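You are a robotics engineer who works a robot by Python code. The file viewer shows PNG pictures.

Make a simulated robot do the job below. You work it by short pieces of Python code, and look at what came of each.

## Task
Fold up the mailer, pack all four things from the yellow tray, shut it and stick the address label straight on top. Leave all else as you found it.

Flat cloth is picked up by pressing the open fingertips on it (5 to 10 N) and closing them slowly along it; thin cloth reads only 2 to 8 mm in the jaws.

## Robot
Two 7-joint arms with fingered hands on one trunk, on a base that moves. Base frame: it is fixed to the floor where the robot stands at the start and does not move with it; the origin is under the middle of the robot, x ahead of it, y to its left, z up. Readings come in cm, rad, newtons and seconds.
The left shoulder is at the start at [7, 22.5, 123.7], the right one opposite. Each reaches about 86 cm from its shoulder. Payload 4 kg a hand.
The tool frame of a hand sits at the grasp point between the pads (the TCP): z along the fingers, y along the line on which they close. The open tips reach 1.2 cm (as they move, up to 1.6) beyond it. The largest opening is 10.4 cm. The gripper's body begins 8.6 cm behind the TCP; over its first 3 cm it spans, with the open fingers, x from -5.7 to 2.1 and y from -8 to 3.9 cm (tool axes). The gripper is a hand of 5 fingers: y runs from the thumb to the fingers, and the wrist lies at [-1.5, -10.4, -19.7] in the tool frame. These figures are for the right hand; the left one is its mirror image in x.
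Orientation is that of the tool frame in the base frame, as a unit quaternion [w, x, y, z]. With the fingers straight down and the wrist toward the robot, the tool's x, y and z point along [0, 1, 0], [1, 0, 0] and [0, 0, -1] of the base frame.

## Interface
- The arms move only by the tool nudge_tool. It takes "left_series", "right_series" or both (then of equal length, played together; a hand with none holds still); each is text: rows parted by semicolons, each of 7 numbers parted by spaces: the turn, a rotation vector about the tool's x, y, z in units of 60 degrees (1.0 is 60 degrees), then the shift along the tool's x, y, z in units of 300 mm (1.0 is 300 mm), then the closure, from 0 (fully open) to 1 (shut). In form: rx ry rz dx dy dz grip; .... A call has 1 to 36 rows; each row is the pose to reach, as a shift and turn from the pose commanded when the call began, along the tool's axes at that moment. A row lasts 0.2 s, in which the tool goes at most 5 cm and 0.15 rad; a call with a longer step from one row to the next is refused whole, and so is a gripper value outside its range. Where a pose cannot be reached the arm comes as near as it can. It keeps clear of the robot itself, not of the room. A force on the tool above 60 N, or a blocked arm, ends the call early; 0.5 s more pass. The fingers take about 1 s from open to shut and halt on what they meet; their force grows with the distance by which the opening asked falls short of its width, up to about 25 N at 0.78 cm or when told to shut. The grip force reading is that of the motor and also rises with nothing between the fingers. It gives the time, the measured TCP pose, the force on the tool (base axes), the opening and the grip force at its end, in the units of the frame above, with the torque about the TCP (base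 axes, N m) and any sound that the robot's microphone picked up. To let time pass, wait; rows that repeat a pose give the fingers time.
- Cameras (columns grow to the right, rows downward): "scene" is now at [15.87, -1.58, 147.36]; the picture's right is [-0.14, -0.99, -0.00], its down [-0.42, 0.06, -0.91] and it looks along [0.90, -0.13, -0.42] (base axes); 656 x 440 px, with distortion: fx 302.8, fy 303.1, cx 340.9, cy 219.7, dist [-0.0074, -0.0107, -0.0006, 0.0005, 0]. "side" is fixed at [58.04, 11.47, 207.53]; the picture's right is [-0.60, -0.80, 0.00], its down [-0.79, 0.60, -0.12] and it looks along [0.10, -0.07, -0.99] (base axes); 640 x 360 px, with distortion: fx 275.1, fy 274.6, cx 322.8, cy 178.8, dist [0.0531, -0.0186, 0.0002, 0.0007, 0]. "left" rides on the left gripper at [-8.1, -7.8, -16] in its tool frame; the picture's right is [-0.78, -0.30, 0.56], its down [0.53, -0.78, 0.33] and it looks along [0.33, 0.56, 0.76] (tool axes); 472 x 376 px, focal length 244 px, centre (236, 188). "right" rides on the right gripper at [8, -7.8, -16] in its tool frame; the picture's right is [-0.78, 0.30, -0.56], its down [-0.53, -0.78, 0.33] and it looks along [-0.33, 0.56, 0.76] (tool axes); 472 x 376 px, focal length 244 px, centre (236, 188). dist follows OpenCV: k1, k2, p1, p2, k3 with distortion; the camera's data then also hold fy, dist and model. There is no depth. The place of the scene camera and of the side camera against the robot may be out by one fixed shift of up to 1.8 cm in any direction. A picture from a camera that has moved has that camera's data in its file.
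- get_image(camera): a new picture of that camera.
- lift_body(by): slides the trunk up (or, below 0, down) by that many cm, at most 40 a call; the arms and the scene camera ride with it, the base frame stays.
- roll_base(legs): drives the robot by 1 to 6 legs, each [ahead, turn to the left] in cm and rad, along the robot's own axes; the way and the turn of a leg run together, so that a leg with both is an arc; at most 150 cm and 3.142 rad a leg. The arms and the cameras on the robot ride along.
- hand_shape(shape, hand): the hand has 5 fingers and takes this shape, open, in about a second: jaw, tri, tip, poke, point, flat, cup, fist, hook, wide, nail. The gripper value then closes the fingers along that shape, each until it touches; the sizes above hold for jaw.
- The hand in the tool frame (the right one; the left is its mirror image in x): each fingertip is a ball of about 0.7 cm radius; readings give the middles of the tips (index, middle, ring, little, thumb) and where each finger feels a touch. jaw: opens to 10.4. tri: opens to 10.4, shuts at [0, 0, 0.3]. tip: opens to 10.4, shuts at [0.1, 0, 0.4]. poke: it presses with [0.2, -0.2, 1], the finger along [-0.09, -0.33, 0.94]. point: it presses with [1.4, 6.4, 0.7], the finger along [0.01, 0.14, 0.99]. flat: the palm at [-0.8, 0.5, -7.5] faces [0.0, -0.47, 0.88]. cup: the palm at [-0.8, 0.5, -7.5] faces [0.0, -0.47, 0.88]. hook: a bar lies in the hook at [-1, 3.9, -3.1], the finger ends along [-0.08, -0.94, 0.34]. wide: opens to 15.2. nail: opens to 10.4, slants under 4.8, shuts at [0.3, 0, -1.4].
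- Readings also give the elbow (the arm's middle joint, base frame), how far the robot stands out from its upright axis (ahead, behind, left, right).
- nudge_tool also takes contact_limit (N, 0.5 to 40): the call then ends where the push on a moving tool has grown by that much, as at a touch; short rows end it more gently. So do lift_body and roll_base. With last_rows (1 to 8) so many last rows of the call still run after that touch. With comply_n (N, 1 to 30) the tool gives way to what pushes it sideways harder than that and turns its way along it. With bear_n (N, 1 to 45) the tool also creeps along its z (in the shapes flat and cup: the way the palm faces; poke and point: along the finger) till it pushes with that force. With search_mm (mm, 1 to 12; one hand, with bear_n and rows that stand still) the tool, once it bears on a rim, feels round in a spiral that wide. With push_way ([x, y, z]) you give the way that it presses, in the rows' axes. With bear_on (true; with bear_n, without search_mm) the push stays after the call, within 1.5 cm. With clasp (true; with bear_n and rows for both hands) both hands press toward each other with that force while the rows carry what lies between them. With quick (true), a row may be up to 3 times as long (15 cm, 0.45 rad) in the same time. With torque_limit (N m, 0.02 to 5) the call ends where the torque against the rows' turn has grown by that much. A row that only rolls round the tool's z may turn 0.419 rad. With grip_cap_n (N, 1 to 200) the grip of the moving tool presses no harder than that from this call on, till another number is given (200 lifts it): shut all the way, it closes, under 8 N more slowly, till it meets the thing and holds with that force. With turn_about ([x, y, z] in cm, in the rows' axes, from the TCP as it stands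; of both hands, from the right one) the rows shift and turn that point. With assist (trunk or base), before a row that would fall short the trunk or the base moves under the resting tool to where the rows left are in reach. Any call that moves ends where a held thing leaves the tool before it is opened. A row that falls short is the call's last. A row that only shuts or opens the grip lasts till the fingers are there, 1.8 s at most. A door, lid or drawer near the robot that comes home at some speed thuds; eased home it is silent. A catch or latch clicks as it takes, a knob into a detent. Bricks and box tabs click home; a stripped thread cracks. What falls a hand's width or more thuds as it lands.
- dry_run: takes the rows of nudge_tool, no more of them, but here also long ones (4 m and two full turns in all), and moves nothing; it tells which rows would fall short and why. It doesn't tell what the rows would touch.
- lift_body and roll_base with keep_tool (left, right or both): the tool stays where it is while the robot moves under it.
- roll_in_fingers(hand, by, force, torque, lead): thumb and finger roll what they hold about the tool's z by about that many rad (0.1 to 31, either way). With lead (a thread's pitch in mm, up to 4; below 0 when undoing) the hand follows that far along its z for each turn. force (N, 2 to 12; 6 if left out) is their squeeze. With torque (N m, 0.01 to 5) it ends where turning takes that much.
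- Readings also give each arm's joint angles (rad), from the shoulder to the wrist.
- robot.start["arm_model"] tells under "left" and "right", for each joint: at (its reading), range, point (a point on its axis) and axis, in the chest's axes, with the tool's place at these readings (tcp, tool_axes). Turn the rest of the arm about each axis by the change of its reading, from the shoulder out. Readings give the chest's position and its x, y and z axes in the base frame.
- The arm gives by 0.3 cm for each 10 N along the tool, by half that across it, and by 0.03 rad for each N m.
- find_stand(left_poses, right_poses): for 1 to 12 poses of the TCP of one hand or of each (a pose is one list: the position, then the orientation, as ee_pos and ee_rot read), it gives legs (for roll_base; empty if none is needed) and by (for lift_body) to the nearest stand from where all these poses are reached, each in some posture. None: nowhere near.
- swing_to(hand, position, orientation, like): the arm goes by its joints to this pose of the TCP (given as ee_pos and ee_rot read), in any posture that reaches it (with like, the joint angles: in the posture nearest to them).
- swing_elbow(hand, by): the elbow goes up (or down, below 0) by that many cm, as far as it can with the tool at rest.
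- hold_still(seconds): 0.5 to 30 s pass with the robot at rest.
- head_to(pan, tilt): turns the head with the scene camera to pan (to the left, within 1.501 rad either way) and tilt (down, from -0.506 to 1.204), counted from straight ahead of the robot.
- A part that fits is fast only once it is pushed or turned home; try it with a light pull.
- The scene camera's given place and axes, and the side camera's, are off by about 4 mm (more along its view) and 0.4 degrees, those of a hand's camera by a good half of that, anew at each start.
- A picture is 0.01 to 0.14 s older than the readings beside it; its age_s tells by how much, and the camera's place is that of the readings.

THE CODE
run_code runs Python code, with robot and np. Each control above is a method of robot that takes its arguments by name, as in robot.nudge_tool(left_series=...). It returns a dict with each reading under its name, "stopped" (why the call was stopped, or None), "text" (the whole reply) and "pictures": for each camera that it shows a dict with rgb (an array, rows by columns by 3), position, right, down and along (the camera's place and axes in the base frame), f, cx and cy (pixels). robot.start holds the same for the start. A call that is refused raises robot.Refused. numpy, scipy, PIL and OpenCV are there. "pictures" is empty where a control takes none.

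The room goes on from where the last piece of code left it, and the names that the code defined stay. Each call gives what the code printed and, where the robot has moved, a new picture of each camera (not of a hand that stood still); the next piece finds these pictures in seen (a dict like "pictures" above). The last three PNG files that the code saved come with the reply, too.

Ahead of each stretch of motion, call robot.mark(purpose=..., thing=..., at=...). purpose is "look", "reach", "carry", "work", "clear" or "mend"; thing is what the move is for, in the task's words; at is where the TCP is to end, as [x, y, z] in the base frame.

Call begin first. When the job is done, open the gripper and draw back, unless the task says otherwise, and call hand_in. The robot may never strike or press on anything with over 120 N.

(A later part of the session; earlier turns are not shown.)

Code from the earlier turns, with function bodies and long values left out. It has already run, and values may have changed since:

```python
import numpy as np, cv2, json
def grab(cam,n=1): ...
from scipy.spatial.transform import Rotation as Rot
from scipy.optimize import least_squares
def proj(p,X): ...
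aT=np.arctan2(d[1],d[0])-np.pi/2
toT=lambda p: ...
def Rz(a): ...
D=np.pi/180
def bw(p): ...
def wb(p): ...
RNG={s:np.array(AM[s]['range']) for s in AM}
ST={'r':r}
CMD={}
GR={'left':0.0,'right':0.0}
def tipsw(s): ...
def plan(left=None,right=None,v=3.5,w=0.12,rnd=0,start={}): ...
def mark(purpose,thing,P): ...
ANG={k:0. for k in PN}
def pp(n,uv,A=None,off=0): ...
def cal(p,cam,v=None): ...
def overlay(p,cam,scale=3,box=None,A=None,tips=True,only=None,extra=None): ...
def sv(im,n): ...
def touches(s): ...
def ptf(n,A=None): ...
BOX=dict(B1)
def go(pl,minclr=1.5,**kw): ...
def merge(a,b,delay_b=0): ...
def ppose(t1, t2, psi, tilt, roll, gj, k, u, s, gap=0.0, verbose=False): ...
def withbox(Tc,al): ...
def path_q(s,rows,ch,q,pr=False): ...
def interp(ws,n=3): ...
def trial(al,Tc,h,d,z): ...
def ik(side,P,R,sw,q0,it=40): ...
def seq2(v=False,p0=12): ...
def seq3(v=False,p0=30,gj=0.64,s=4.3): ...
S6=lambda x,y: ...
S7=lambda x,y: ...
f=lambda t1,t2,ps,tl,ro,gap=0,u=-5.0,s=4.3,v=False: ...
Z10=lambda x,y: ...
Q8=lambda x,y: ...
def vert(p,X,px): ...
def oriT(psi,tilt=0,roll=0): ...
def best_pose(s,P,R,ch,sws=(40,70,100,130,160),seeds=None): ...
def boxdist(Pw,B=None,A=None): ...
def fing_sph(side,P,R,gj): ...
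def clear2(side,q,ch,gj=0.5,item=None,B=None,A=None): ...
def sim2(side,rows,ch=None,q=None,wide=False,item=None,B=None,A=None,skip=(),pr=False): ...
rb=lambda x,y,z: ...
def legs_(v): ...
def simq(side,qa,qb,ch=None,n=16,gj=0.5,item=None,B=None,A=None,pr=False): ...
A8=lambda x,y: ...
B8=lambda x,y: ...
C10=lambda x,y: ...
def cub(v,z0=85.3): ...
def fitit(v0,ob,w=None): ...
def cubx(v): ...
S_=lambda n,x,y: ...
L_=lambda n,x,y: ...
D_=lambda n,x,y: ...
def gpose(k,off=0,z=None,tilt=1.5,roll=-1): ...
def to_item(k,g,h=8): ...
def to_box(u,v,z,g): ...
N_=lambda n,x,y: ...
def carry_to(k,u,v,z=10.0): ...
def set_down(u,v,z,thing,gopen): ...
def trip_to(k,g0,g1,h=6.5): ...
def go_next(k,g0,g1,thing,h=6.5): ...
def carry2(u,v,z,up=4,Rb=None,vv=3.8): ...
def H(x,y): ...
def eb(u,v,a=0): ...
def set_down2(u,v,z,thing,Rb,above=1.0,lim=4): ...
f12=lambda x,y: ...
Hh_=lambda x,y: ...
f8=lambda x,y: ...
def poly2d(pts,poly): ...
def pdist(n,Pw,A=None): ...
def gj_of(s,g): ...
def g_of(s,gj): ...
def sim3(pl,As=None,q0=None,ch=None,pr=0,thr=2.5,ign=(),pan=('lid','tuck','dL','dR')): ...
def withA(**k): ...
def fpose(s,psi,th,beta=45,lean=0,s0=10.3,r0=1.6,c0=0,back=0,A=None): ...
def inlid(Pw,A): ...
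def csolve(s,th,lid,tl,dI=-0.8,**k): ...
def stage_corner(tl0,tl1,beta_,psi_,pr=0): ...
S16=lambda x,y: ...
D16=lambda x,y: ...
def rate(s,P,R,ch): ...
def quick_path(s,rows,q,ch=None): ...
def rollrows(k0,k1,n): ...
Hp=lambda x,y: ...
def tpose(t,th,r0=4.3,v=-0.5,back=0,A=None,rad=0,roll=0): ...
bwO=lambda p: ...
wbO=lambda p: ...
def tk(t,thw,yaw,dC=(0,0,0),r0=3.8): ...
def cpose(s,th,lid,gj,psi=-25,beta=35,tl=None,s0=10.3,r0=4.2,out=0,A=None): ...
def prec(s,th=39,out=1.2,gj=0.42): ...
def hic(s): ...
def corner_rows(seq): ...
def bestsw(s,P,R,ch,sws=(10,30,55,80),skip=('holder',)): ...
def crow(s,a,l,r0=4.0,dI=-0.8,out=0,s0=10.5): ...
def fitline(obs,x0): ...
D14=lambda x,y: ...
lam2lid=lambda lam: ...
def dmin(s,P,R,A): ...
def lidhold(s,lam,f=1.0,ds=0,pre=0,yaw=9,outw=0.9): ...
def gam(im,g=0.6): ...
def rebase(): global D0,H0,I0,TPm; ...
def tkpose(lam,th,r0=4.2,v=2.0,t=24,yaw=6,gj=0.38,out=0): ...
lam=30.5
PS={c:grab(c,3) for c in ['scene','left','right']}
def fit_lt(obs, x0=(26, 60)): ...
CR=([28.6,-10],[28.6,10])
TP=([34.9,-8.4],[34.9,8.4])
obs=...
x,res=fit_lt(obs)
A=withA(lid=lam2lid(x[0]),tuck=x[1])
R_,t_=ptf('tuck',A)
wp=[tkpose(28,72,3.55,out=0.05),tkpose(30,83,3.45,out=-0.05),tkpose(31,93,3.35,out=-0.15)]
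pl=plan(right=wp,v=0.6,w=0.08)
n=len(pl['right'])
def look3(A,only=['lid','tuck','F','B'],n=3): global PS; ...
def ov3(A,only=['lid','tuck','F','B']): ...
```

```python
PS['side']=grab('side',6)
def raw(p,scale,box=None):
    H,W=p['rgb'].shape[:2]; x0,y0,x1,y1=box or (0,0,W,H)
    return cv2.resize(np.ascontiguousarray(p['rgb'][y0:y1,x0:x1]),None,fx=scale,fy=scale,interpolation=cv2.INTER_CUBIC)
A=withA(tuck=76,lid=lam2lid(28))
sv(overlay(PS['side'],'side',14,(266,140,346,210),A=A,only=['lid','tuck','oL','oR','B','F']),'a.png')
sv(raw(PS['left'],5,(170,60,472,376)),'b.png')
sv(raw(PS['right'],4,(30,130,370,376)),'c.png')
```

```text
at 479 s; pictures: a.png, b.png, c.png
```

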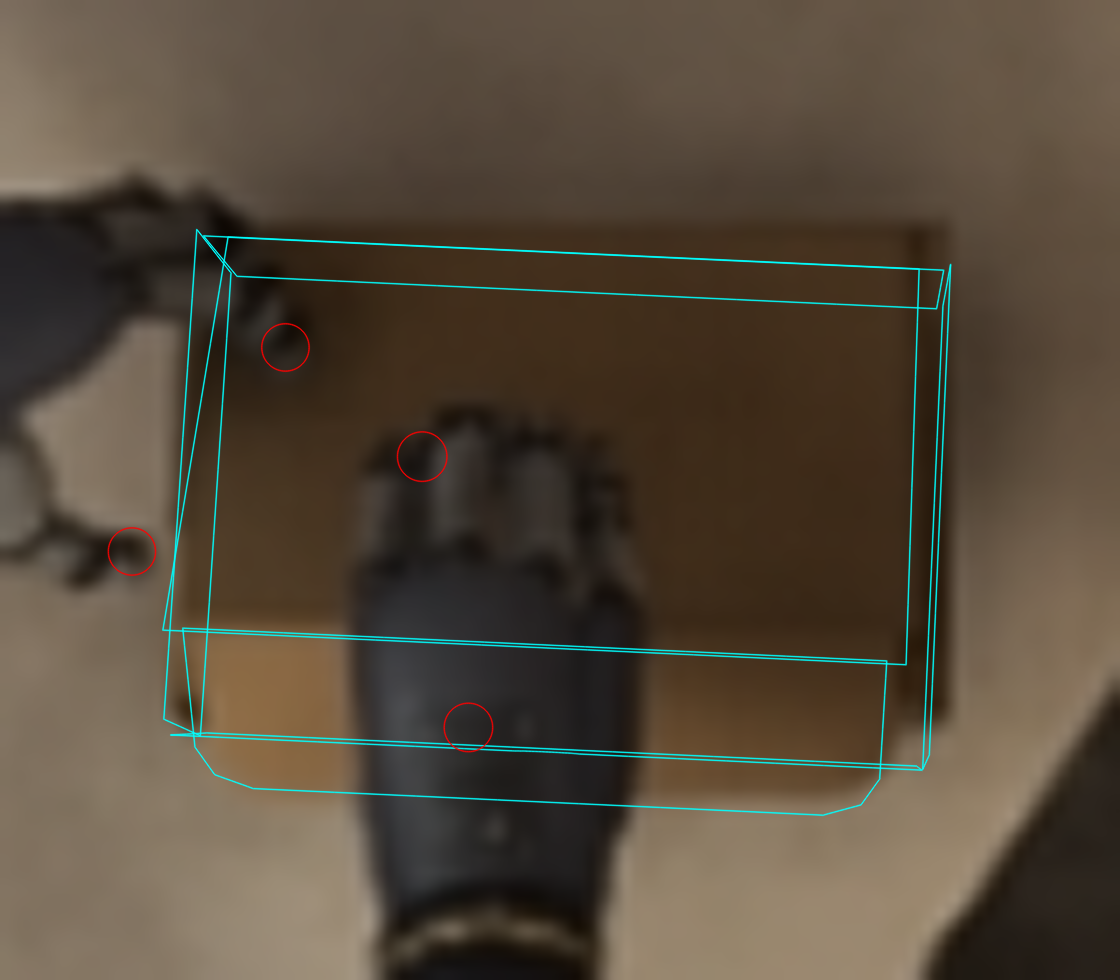

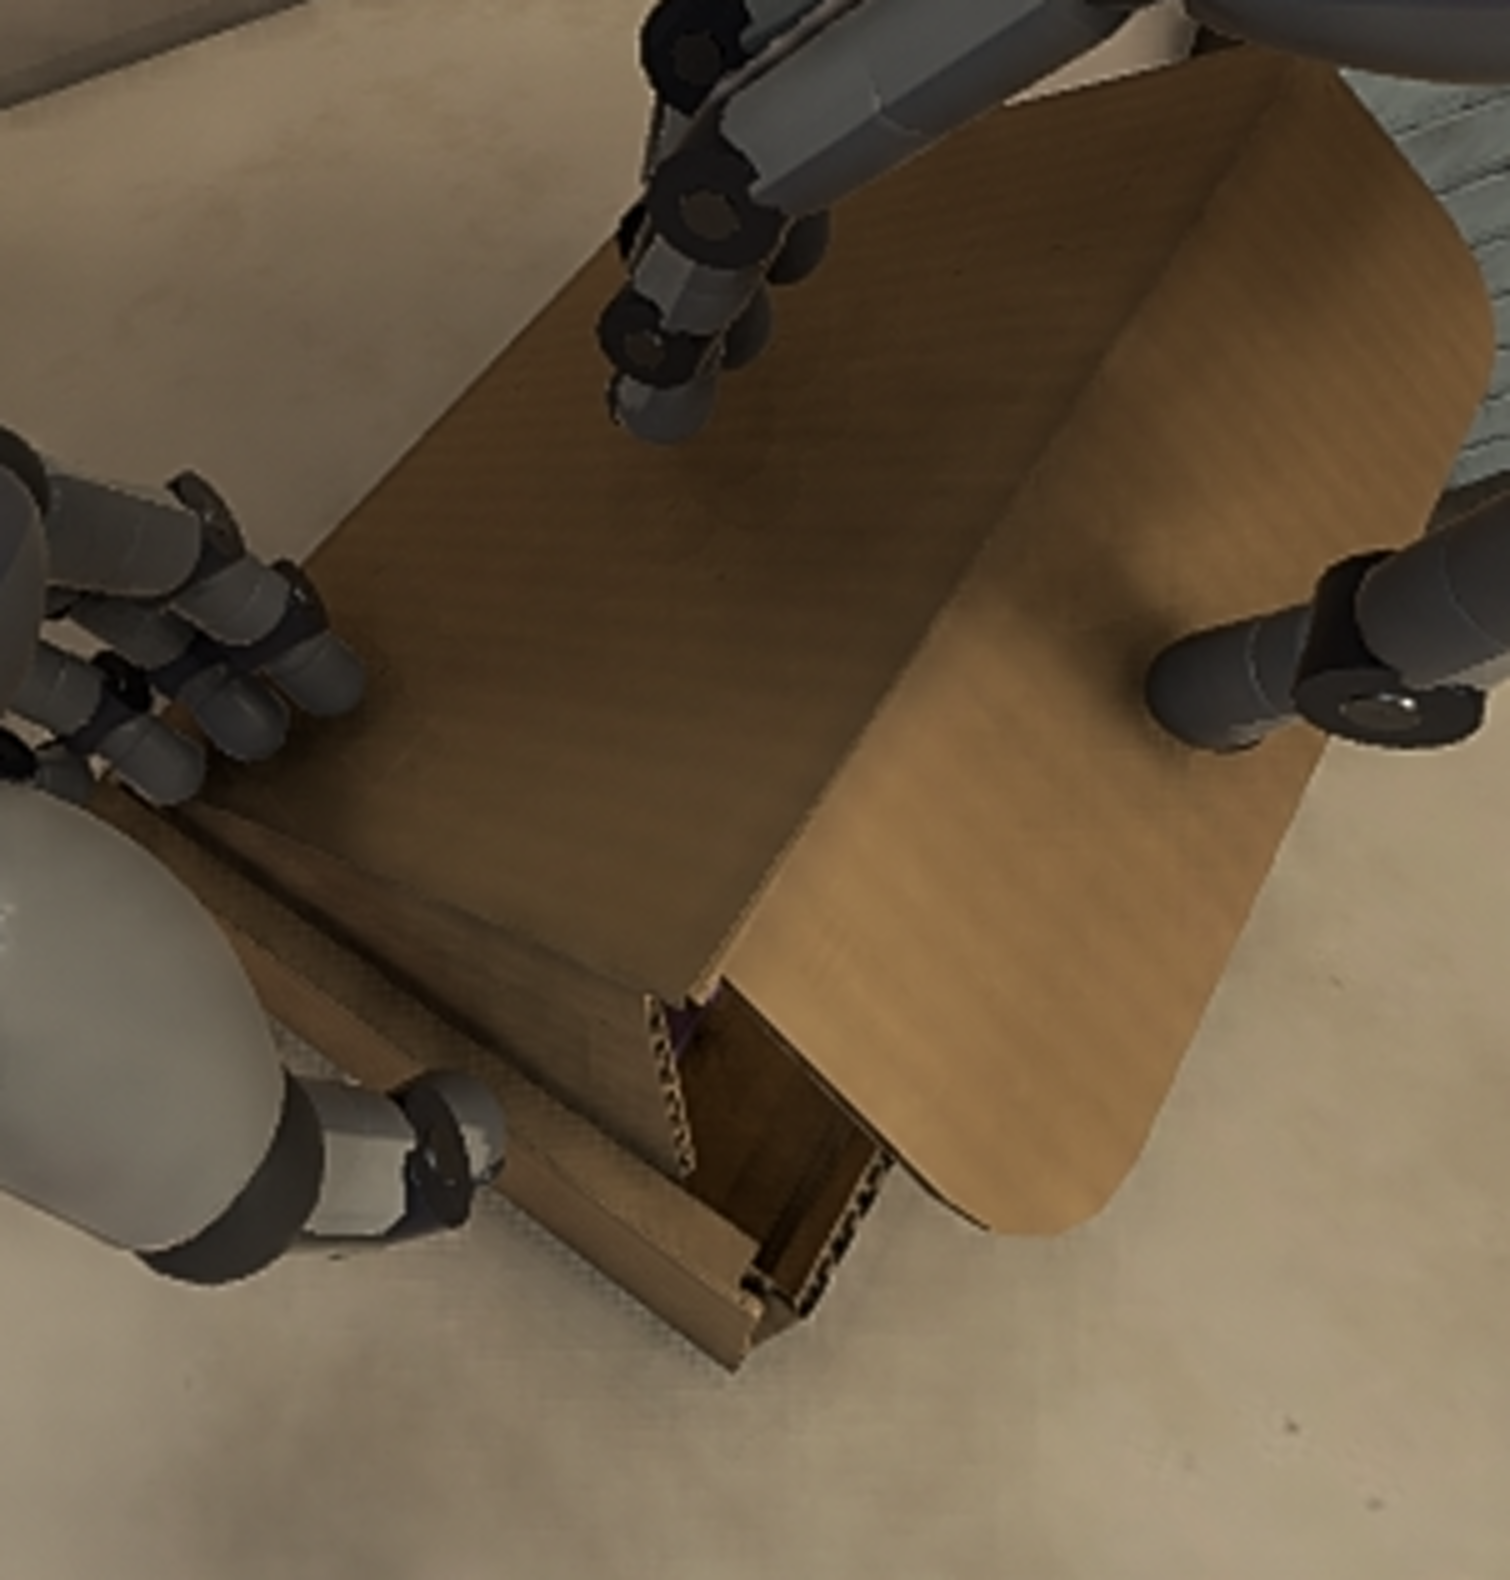

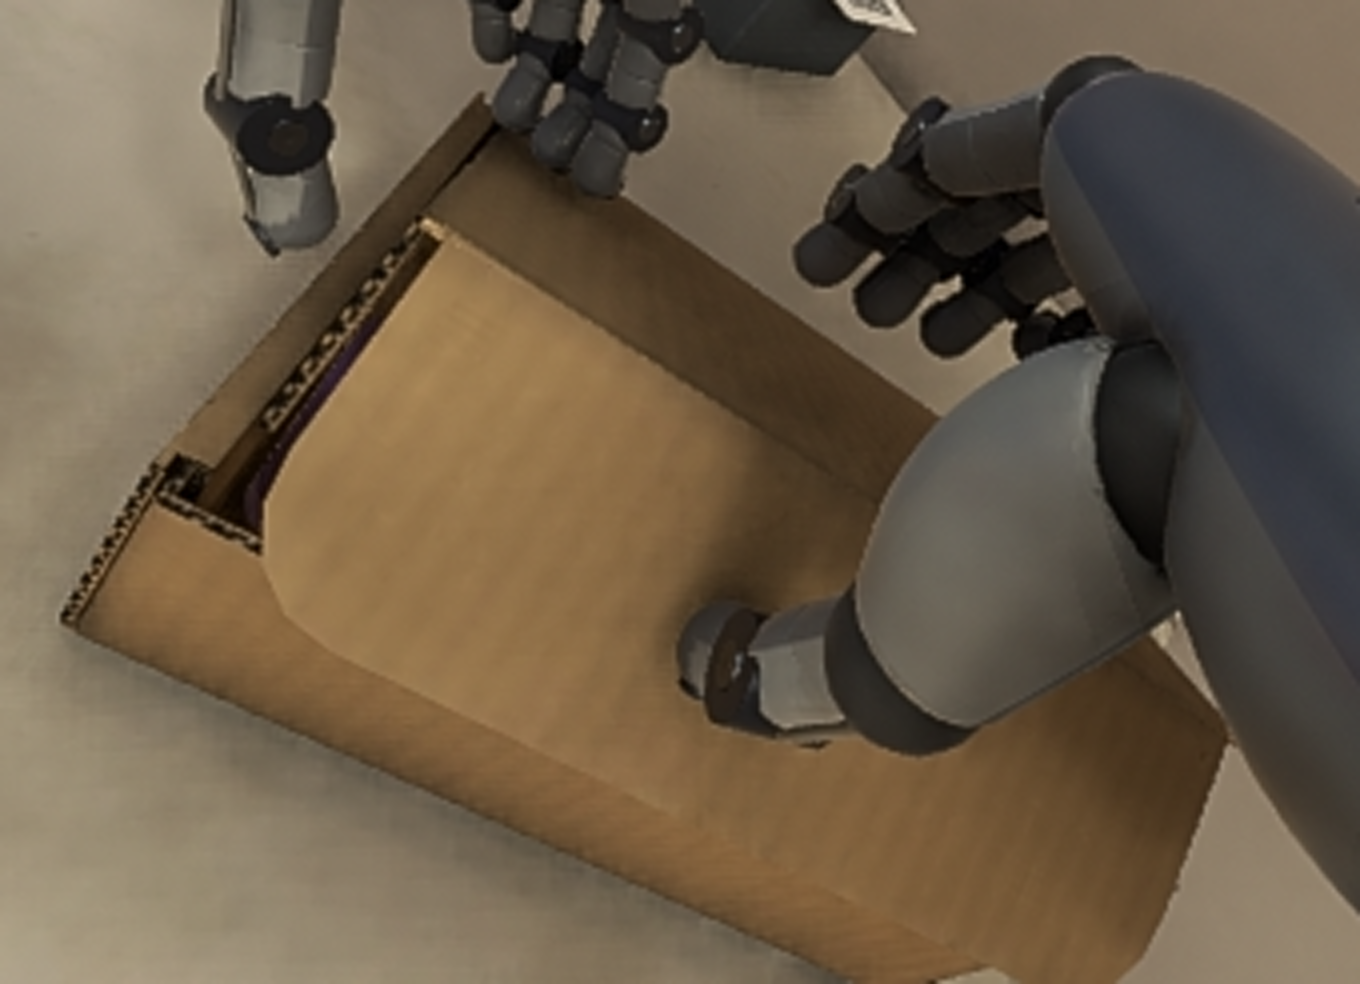

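```python
mp=lambda sc,x0,y0:(lambda x,y:np.array([(x+0.5)/sc-0.5+x0,(y+0.5)/sc-0.5+y0]))
L5=mp(5,170,60); R4=mp(4,30,130); S6=mp(6,270,130)
HG=([14.25,-10.55],[14.25,10.55])
def gfit(obs,free=('lam','tuck'),apply=False,x0=None,pw=1e-3):
    c0=BOX['c'].copy(); a0=BOX['a']
    def un(x):
        A=dict(ANG)
        for k,v in zip(free,x[3:]):
            if k=='lam': A['lid']=180-A['B']-v
            else: A[k]=v
        if 'pitch' in free: A['z']=7.4*abs(np.sin(A['pitch']*D))
        return A
    def f(x):
        A=un(x); c=c0+Rz(a0)@[x[0],x[1],0]; R=Rz(a0+x[2]*D); r=[]
        for o in obs:
            cam,n,g,px=o[:4]; off=o[4] if len(o)>4 else -0.13
            q_=cal(PS[cam],cam); g=np.array(g,float); w={'side':1.5,'scene':1.0}.get(cam,0.5)
            if g.ndim==1: r+=list(w*(proj(q_,c+pp(n,g,A,off)@R.T)[0]-px))
            else:
                L=proj(q_,c+pp(n,np.linspace(g[0],g[1],25),A,off)@R.T)
                d=np.linalg.norm(L-px,axis=1); i=int(np.clip(d.argmin(),1,23)); t=L[i+1]-L[i-1]; t/=np.linalg.norm(t); e=px-L[i]; r.append(w*(t[0]*e[1]-t[1]*e[0]))
        return np.r_[r,pw*x[:3],1e-3*(x[3:]-X0[3:])]
    X0=np.r_[0,0,0,x0 if x0 is not None else [(180-ANG['B']-ANG['lid']) if k=='lam' else ANG[k] for k in free]].astype(float)
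    s_=least_squares(f,X0+1e-3,loss='soft_l1',x_scale=np.r_[1,1,3,[5]*len(free)]); x=s_.x
    print('du dv yaw',x[:3].round(2),dict(zip(free,x[3:].round(1))),'res',s_.fun[:-len(x)].round(1))
    if apply:
        BOX['c']=c0+Rz(a0)@[x[0],x[1],0]; BOX['a']=a0+x[2]*D; ANG.update(un(x)); print('T',toT(BOX['c']).round(1),'alpha %.1f'%((BOX['a']-aT)/D))
    return x
FB=([-7.4,-11.3],[-7.4,11.3]); OLb=([-7.5,11.5],[7.5,11.5]); ORt=([-7.5,-18.45],[7.5,-18.45])
obs=[('side','lid',HG,D14(300,221)),('side','lid',HG,D14(850,226)),('side','lid',CR,D14(260,622)),('side','lid',CR,D14(760,630)),
     ('side','tuck',TP,D14(300,797)),('side','tuck',TP,D14(750,797)),('side','oR',ORt,D14(952,300)),('side','oR',ORt,D14(951,650)),
     ('scene','oR',[7.5,-18.45],S6(811,591)),('scene','lid',CR,S6(600,708)),('scene','lid',CR,S6(280,592)),
     ('left','lid',CR,L5(800,835)),('left','lid',CR,L5(1000,520)),('left','lid',CR,L5(1200,210)),('left','tuck',TP,L5(1200,1020)),('left','tuck',TP,L5(1310,780)),('left','tuck',TP,L5(1460,440)),
     ('left','lid',HG,L5(450,410)),('left','oL',[-7.5,11.5],L5(735,1372)),('left','F',[-14.2,11.3],L5(803,1312)),('left','tuck',[28.6,10],L5(722,975)),
     ('right','lid',CR,R4(550,300)),('right','lid',CR,R4(820,468)),('right','tuck',TP,R4(450,705)),('right','tuck',TP,R4(660,815)),('right','lid',HG,R4(800,320)),
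     ('right','oL',[-7.5,11.5],R4(65,622)),('right','F',FB,R4(400,778)),('right','F',FB,R4(800,957)),('right','F',[-14.2,11.3],R4(162,500)),('right','oL',[7.5,18.45],R4(482,93))]
x=gfit(obs,('lam','tuck','pitch'),x0=[28,72,0.5])
x=gfit(obs,x0=[28,72],apply=True)
ov3(ANG,['lid','tuck','F','B','oL'])
def intuck(Pw,A=None):
    R_,t_=ptf('tuck',A); return ((wb(Pw)-t_)@R_-[28.6,0,0]).round(2)
print('thumb in tuck',intuck(tipsw('right')[4]),'tip',pp('tuck',[34.9,0]),inlid(tipsw('right'),ANG).round(2),inlid(tipsw('left'),ANG).round(2))
```

```text
du dv yaw [1.04 0.04 2.44] {'lam': np.float64(25.6), 'tuck': np.float64(68.9), 'pitch': np.float64(0.0)} res [-0.6 -0.9 -0.7 -1.3 -0.7 -0.5  0.8  0.7  0.1 -1.2 -1.7 -0.8 -0.5  0.3  0.8 -0.4 -0.1  0.8 -0.3  0.2 -0.7  1.  -0.1  0.2 -0.9 -0.1  0.6  1.4  0.5 -0.6 -0.6  0.1  0.2
  0.6 -1.  -0.4  0.8 -0.1]
du dv yaw [1.03 0.04 2.43] {'lam': np.float64(25.7), 'tuck': np.float64(69.0)} res [-0.6 -0.9 -0.7 -1.3 -0.7 -0.5  0.8  0.7  0.1 -1.1 -1.7 -0.8 -0.5  0.3  0.8 -0.5 -0.1  0.8 -0.3  0.3 -0.6  1.  -0.1  0.2 -0.9 -0.1  0.6  1.3  0.4 -0.6 -0.6  0.1  0.2
  0.7 -1.  -0.4  0.8 -0.1]
T [ 74.4 -16.8  85. ] alpha -56.4
thumb in tuck [ 3.16  2.25 -1.01] tip [[-10.19   0.     8.84]] [[ 11.03  -7.15  -3.38]
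 [ 10.92  -8.85  -3.43]
 [ 11.13 -10.42  -3.78]
 [ 11.77  -9.06  -4.74]
 [ 16.42  -8.3    2.59]] [[ 5.64 -2.61 -1.11]
 [ 4.42 -1.4  -0.92]
 [ 3.54 -0.05 -1.14]
 [ 2.72  1.35 -1.94]
 [10.69  1.9   2.22]]
at 479 s; pictures: a.png, b.png, c.png
```

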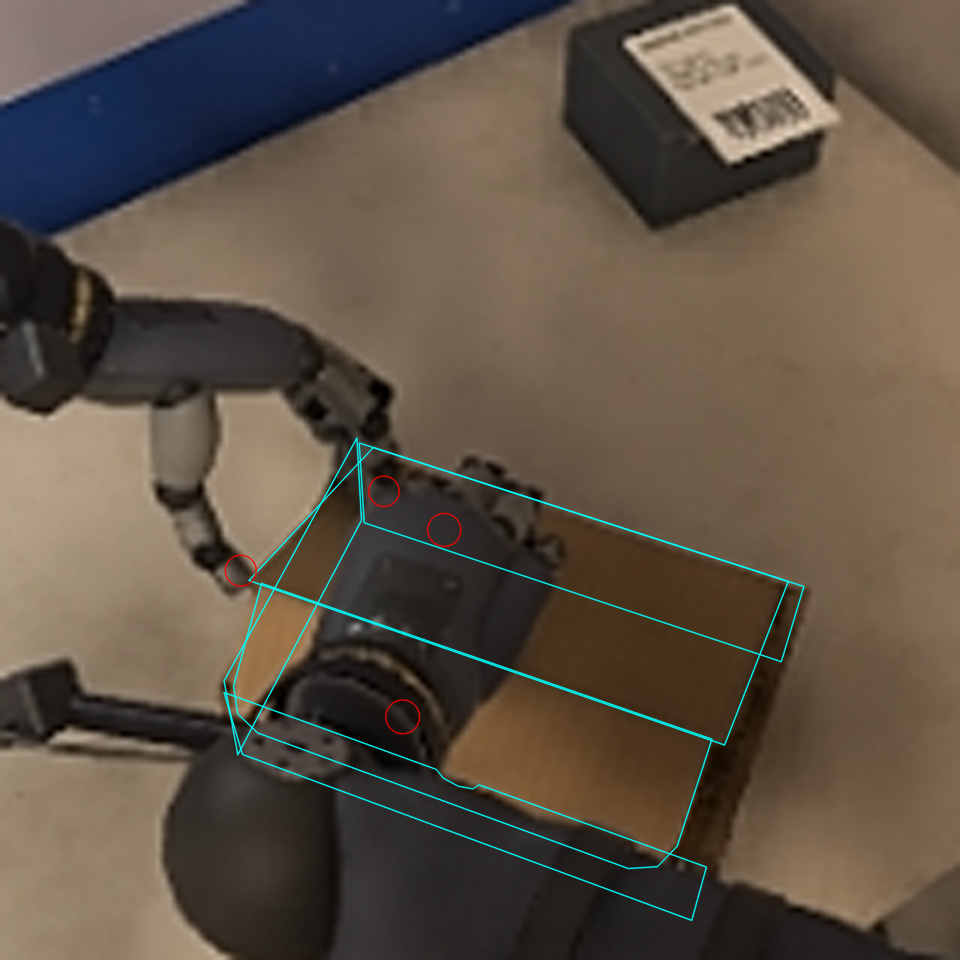

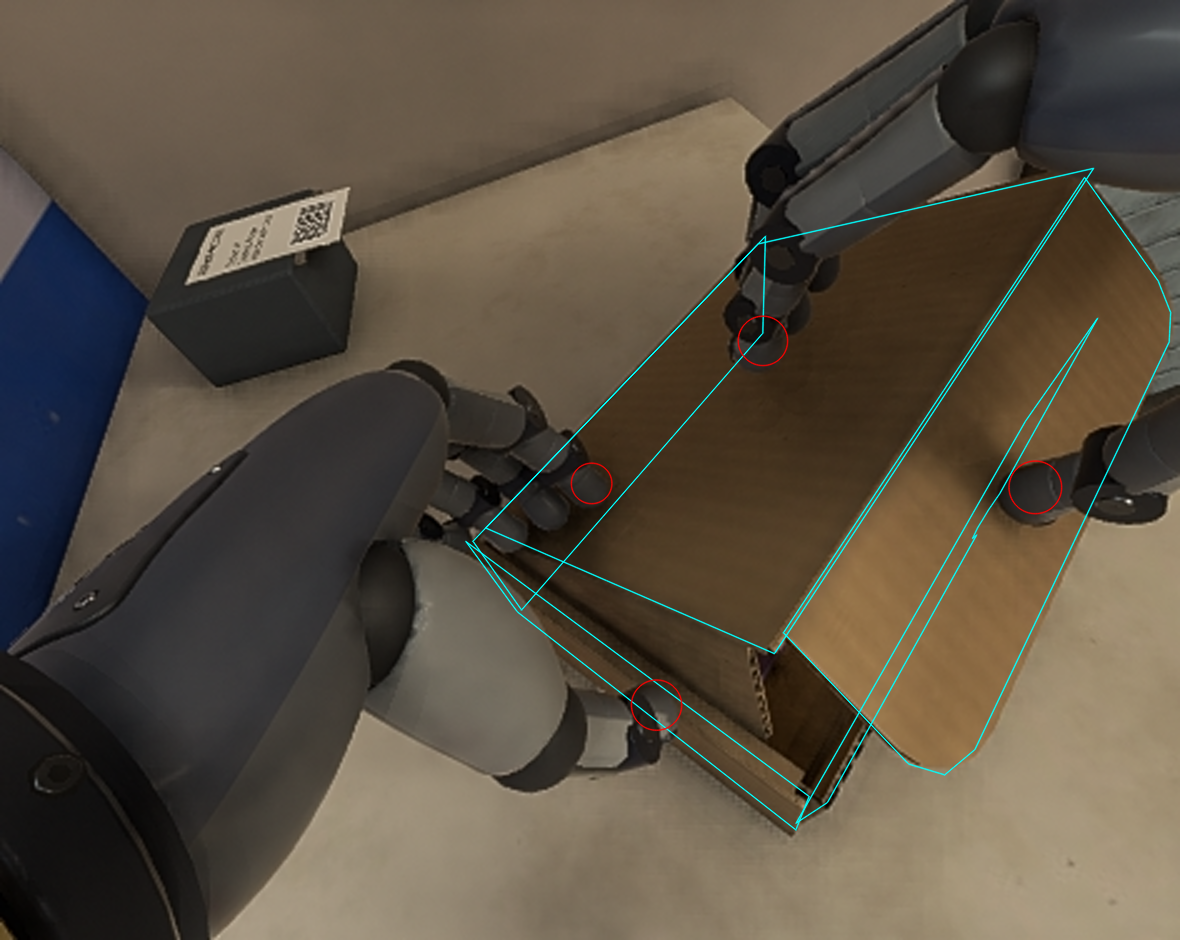

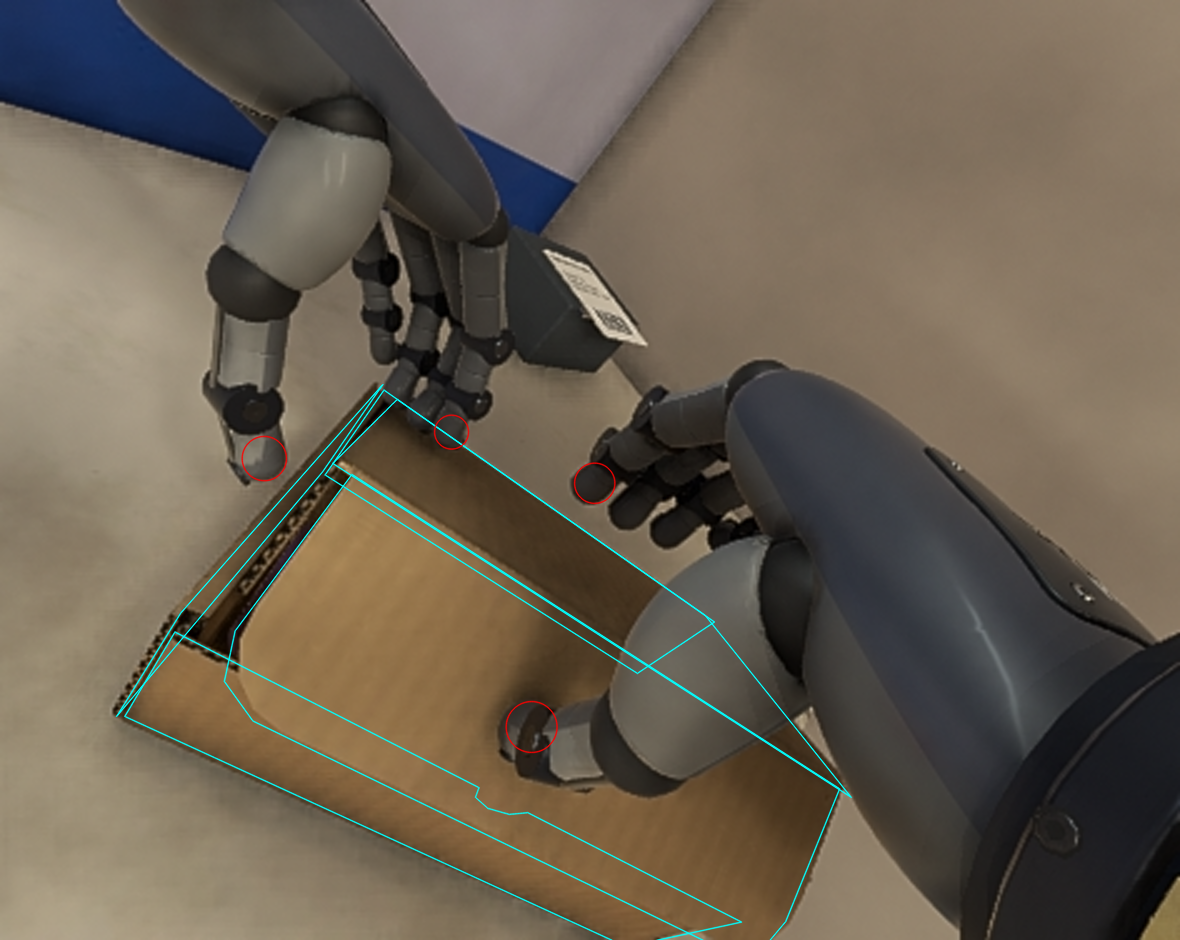

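```python
def lamnow(): return 180-ANG['B']-ANG['lid']
def thbase():
    global TB
    P,R=CMD['right']; tp=np.array(ST['r']['right_fingertips'])[4]
    TB=dict(R=R,tp=tp,c=intuck(P+R@tp),lam=lamnow(),th=ANG['tuck']); print(TB['c'],TB['lam'],TB['th'])
def thpose(lam,th,dt=0,dn=0,creep=0,dv=0):
    A=withA(lid=lam2lid(lam),tuck=th)
    ax=Rz(BOX['a'])@[0,1,0]; R=Rot.from_rotvec(-ax*dt*D).as_matrix()@TB['R']
    roll=0.7*((th-lam)-(TB['th']-TB['lam'])-dt)*D
    X=bw(pp('tuck',[28.6+TB['c'][0]-roll-creep,TB['c'][1]+dv],A,TB['c'][2]+dn)[0])
    return X-R@TB['tp'],R,GR['right']
thbase(); rebase()
print(RNG['right'].round(2).tolist())
for dt in (0,10,20):
    wp=[thpose(27,80,dt*0.4,0.12),thpose(28,92,dt*0.7,0.25),thpose(28,103,dt,0.3),thpose(21,103,dt,0.3)]
    pl=plan(right=wp,v=0.6,w=0.06); n=len(pl['right'])
    print(dt,[wb(w[0]).round(1).tolist() for w in wp],(wp[-1][1][:,2]@Rz(BOX['a'])).round(2))
    sim3(pl,[withA(tuck=t,lid=lam2lid(l)) for t,l in zip(np.linspace(75,103,n),np.linspace(27,21,n))],ign=(('tuck','T'),))
```

```text
[ 3.03  2.21 -0.74] 25.671996813348542 69.02190026912474
lam 25.7 {'left': np.float64(-0.8401904716589779), 'right': np.float64(-3.517917320335108)} {'left': array([ 5.68, -2.67, -1.02]), 'right': array([10.86, -7.19, -3.52])}
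[[-1.15, 2.97], [-0.4, 2.57], [-2.57, 2.57], [0.03, 2.51], [-2.86, 2.86], [-2.01, 2.01], [-3.0, 3.0]]
0 [[-4.0, 2.5, 13.5], [-3.3, 2.5, 13.4], [-2.7, 2.5, 13.2], [-3.1, 2.5, 11.6]] [ 0.41  0.03 -0.91]
right 8 rows {'walls': (2.1, 7, 'T'), 'lid': (0.7, 4, 'Tip'), 'tuck': (0.7, 5, 'Tip')} jm (0.36, 2, 7) e 0.000 dq 0.02 sw 43 [ 0.6  -0.04 -1.36  1.18 -0.5  -1.34  1.65]
 hand-hand (4.2, 7, 'I', 'I')
10 [[-4.1, 2.5, 13.7], [-3.6, 2.5, 13.7], [-3.1, 2.5, 13.7], [-3.5, 2.5, 12.1]] [ 0.56  0.03 -0.83]
right 8 rows {'walls': (2.0, 7, 'T'), 'lid': (0.9, 3, 'T'), 'tuck': (1.0, 5, 'Tip')} jm (0.34, 2, 7) e 0.000 dq 0.05 sw 45 [ 0.58 -0.06 -1.45  1.13 -0.68 -1.39  1.77]
 hand-hand (5.0, 6, 'Ip', 'I')
20 [[-4.3, 2.5, 13.9], [-3.9, 2.5, 14.1], [-3.7, 2.5, 14.1], [-4.1, 2.5, 12.5]] [ 0.69  0.03 -0.72]
right 11 rows {'board': (5.4, 9, 'cam'), 'walls': (1.9, 10, 'T'), 'lid': (0.7, 6, 'T'), 'tuck': (1.2, 7, 'Tip')} jm (0.3, 2, 10) e 0.000 dq 0.05 sw 47 [ 0.56 -0.1  -1.53  1.03 -0.85 -1.46  1.89]
 hand-hand (5.6, 0, 'Ip', 'I')
at 479 s; pictures: none, as the robot has not moved
```

```python
Pl,Rl=CMD['left']; nl=Rz(BOX['a'])@ptf('lid',ANG)[0][:,2]; U=Rz(BOX['a'])@[1,0,0]
print('lid inward normal',(nl@Rz(BOX['a'])).round(2))
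a=plan(left=[(Pl+0.2*nl-0.1*U,Rl,None)],v=0.3); 
a['left']+=[(Pl+0.2*nl-(0.1+0.04*i)*U,Rl,GR['left']) for i in range(1,5)]
b=plan(right=[thpose(26.8,78,4,0.1),thpose(27.6,88,9,0.22)],v=0.45,w=0.05)
pl=merge(a,b,1); print(len(pl['left']))
mark('work','tuck flap of the mailer',pl['right'][-1][0])
r=go(pl,1.0)
print(touches('right'),touches('left'))
look3(withA(tuck=88,lid=lam2lid(27.6)),['lid','tuck','F','B','oL'])
```

```text
lid inward normal [-0.43 -0.   -0.9 ]
5
 pred left 5 rows clr (5.4, 'board', 2) jm (0.56, 4, 0) ikerr 0.000 sw 65
 pred right 5 rows clr (6.5, 'board', 4) jm (0.36, 2, 4) ikerr 0.001 sw 45
 dry: every row is in reach
t 480.1 stopped: None chest z 144.35
   left_touch : [None, [1.55, 3.94, 1.2], None, None, None]
   right_touch : [None, None, None, None, [-0.19, -3.96, 0.99]]
   left joints allow a turn about the tool's z of : [0.175, -0.524]
   right joints allow a turn about the tool's z of : [0.349, -2.094]
  left box [-0.21 10.67 10.37] err [0.19 0.19 0.38] rot 0.011 F [4.43 1.13 4.4 ] w 6.08 gf 0.1 sw 65 clr 5.5 board q [ 0.86  0.36 -1.03  0.6   1.94 -0.98 -1.02]
  right box [-4.16  2.46 13.85] err [-0.26 -0.07  0.02] rot 0.021 F [-6.66 -1.84  2.5 ] w 6.43 gf 0.0 sw 48 clr 6.3 board q [ 0.63 -0.04 -1.48  1.23 -0.58 -1.46  1.73]
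[None, None, None, None, ([-0.19, -3.96, 0.99], [-6.99, 2.07, 10.93])] [None, ([1.55, 3.94, 1.2], [3.72, 9.2, 9.03]), None, None, None]
at 480 s; pictures: scene, right, side, a.png, b.png, c.png
```

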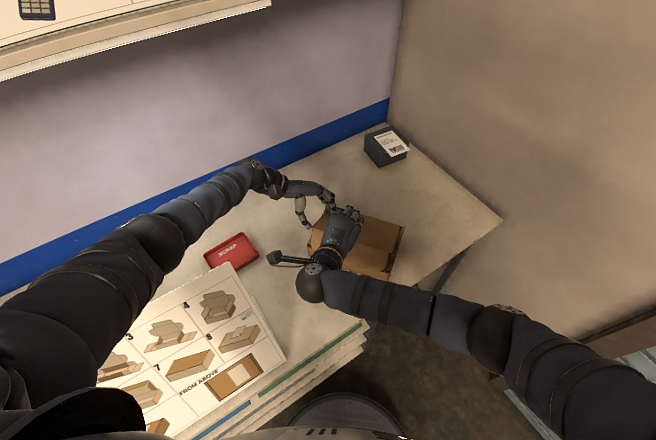

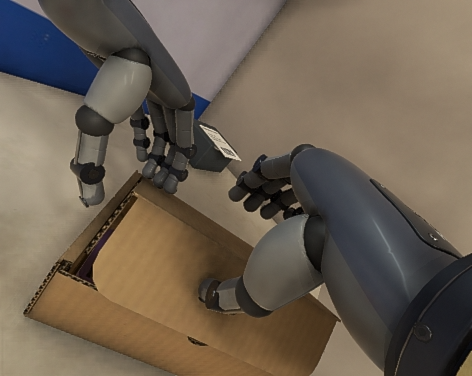

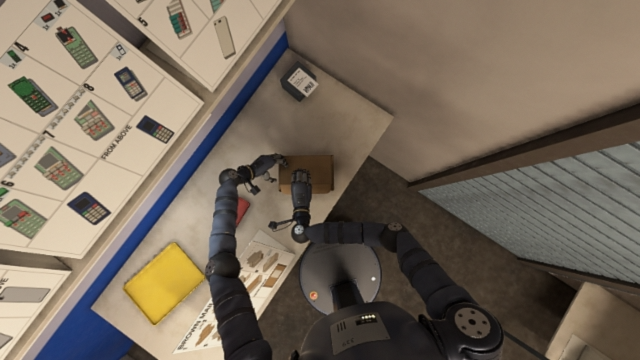

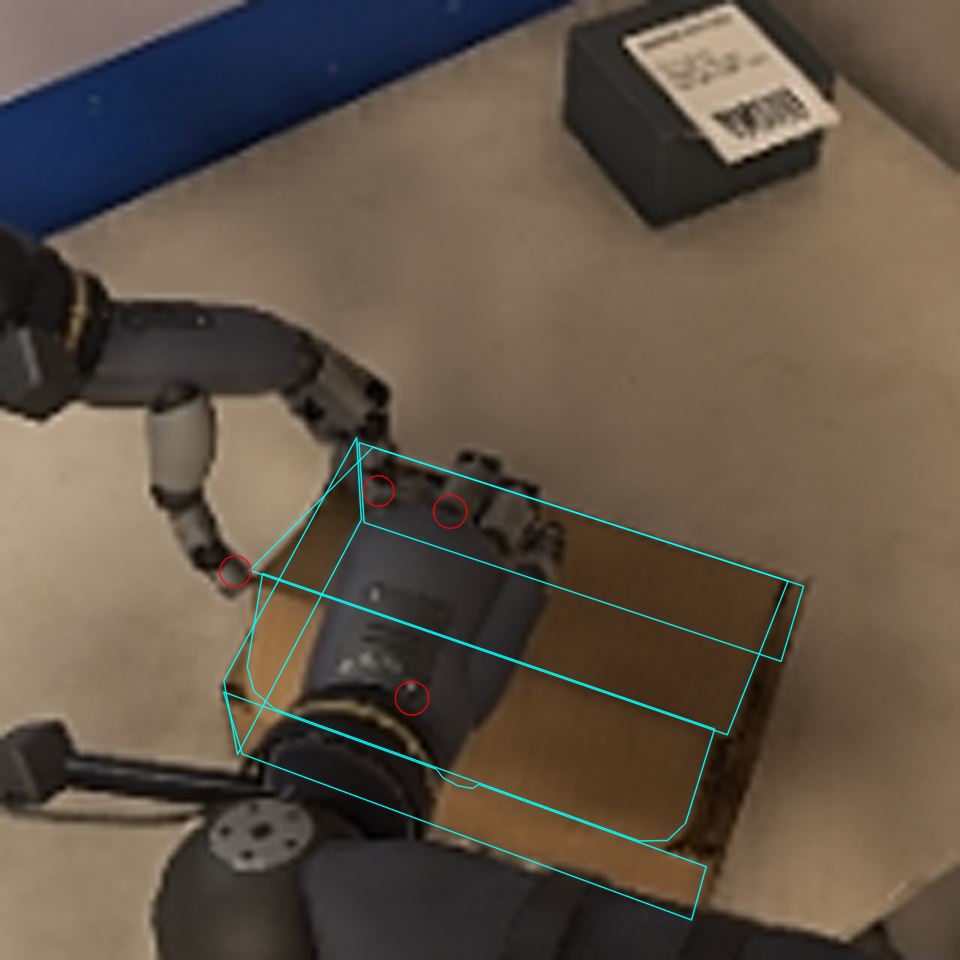

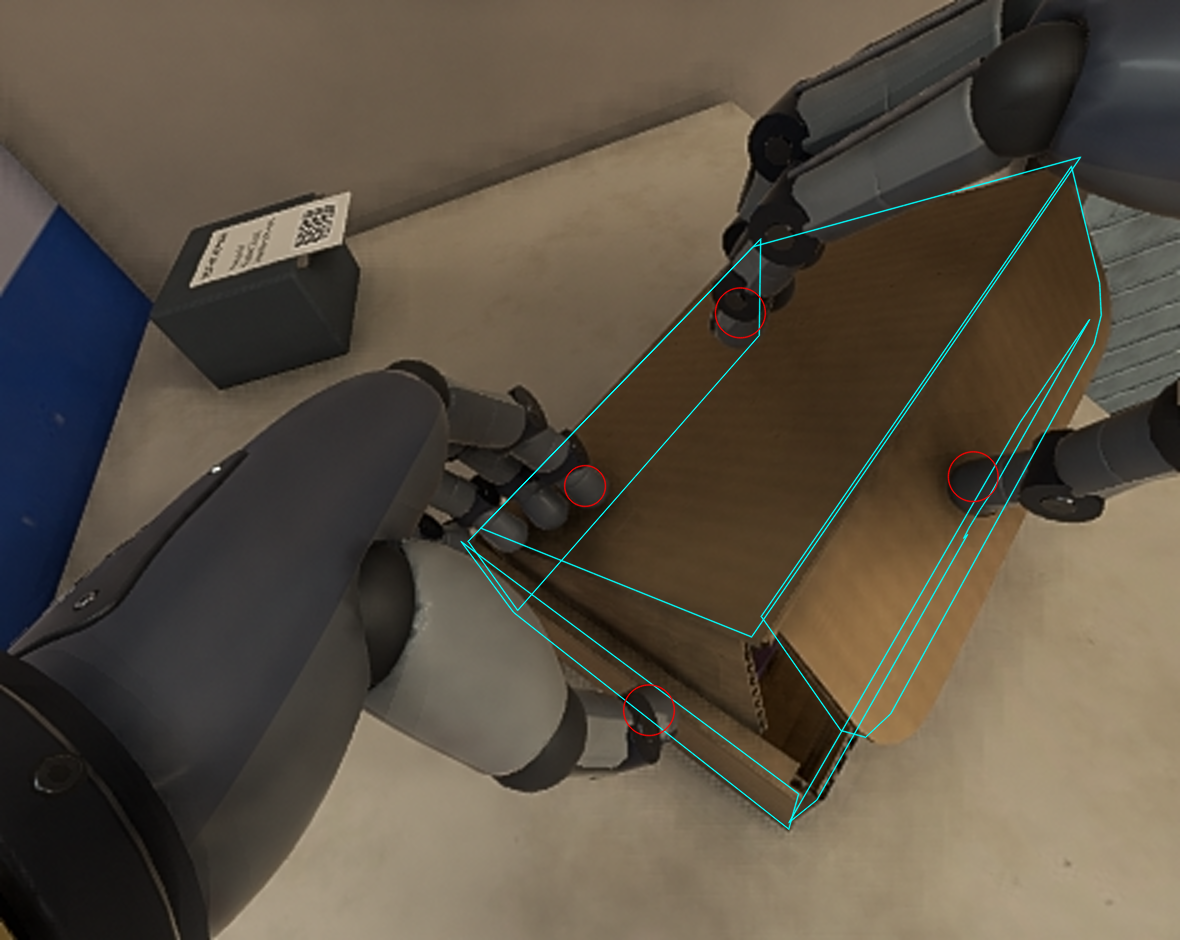

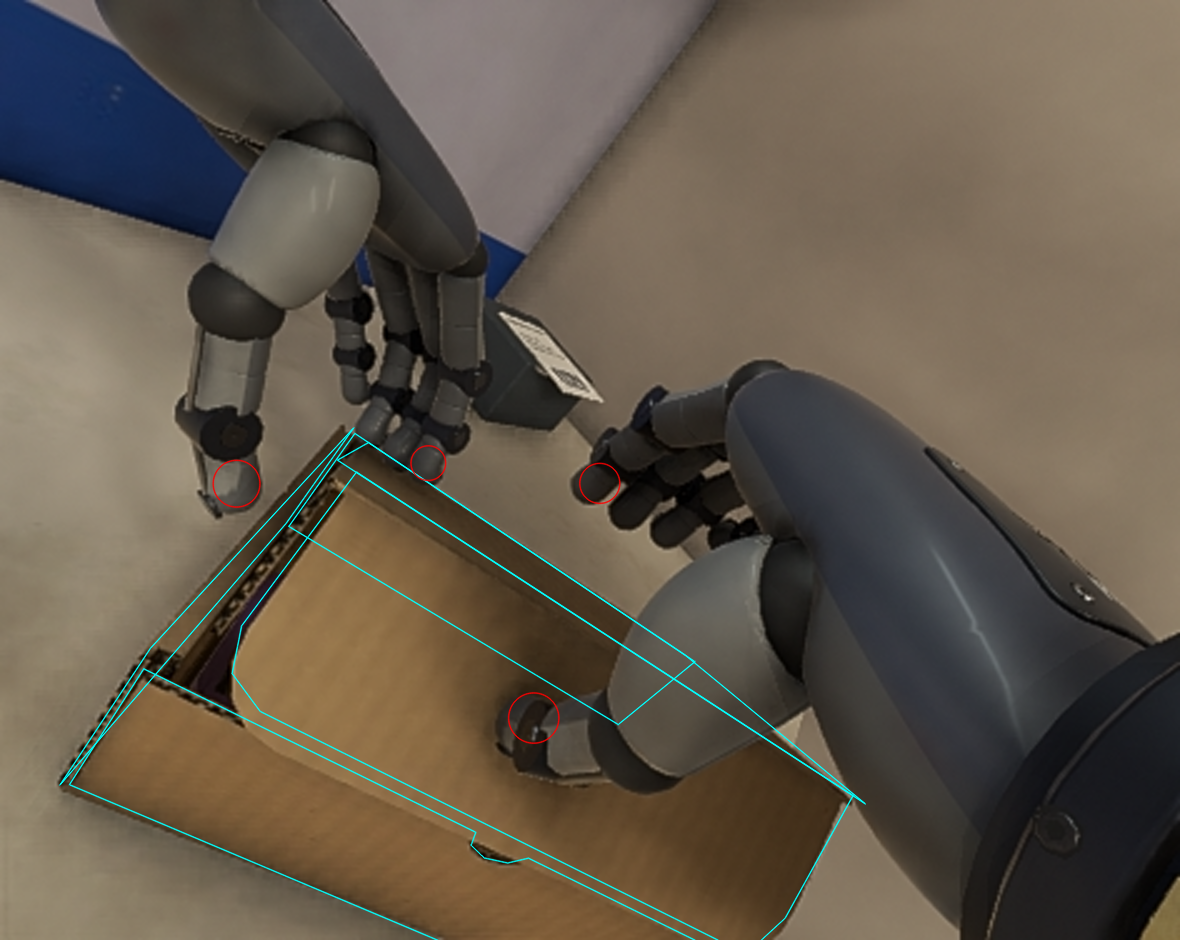

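```python
PS['side']=grab('side',6)
sv(raw(PS['side'],14,(266,140,346,210)),'a.png')
sv(raw(PS['left'],5,(170,60,472,376)),'b.png')
sv(raw(PS['right'],4,(10,130,360,376)),'c.png')
```

```text
at 480 s; pictures: a.png, b.png, c.png
```

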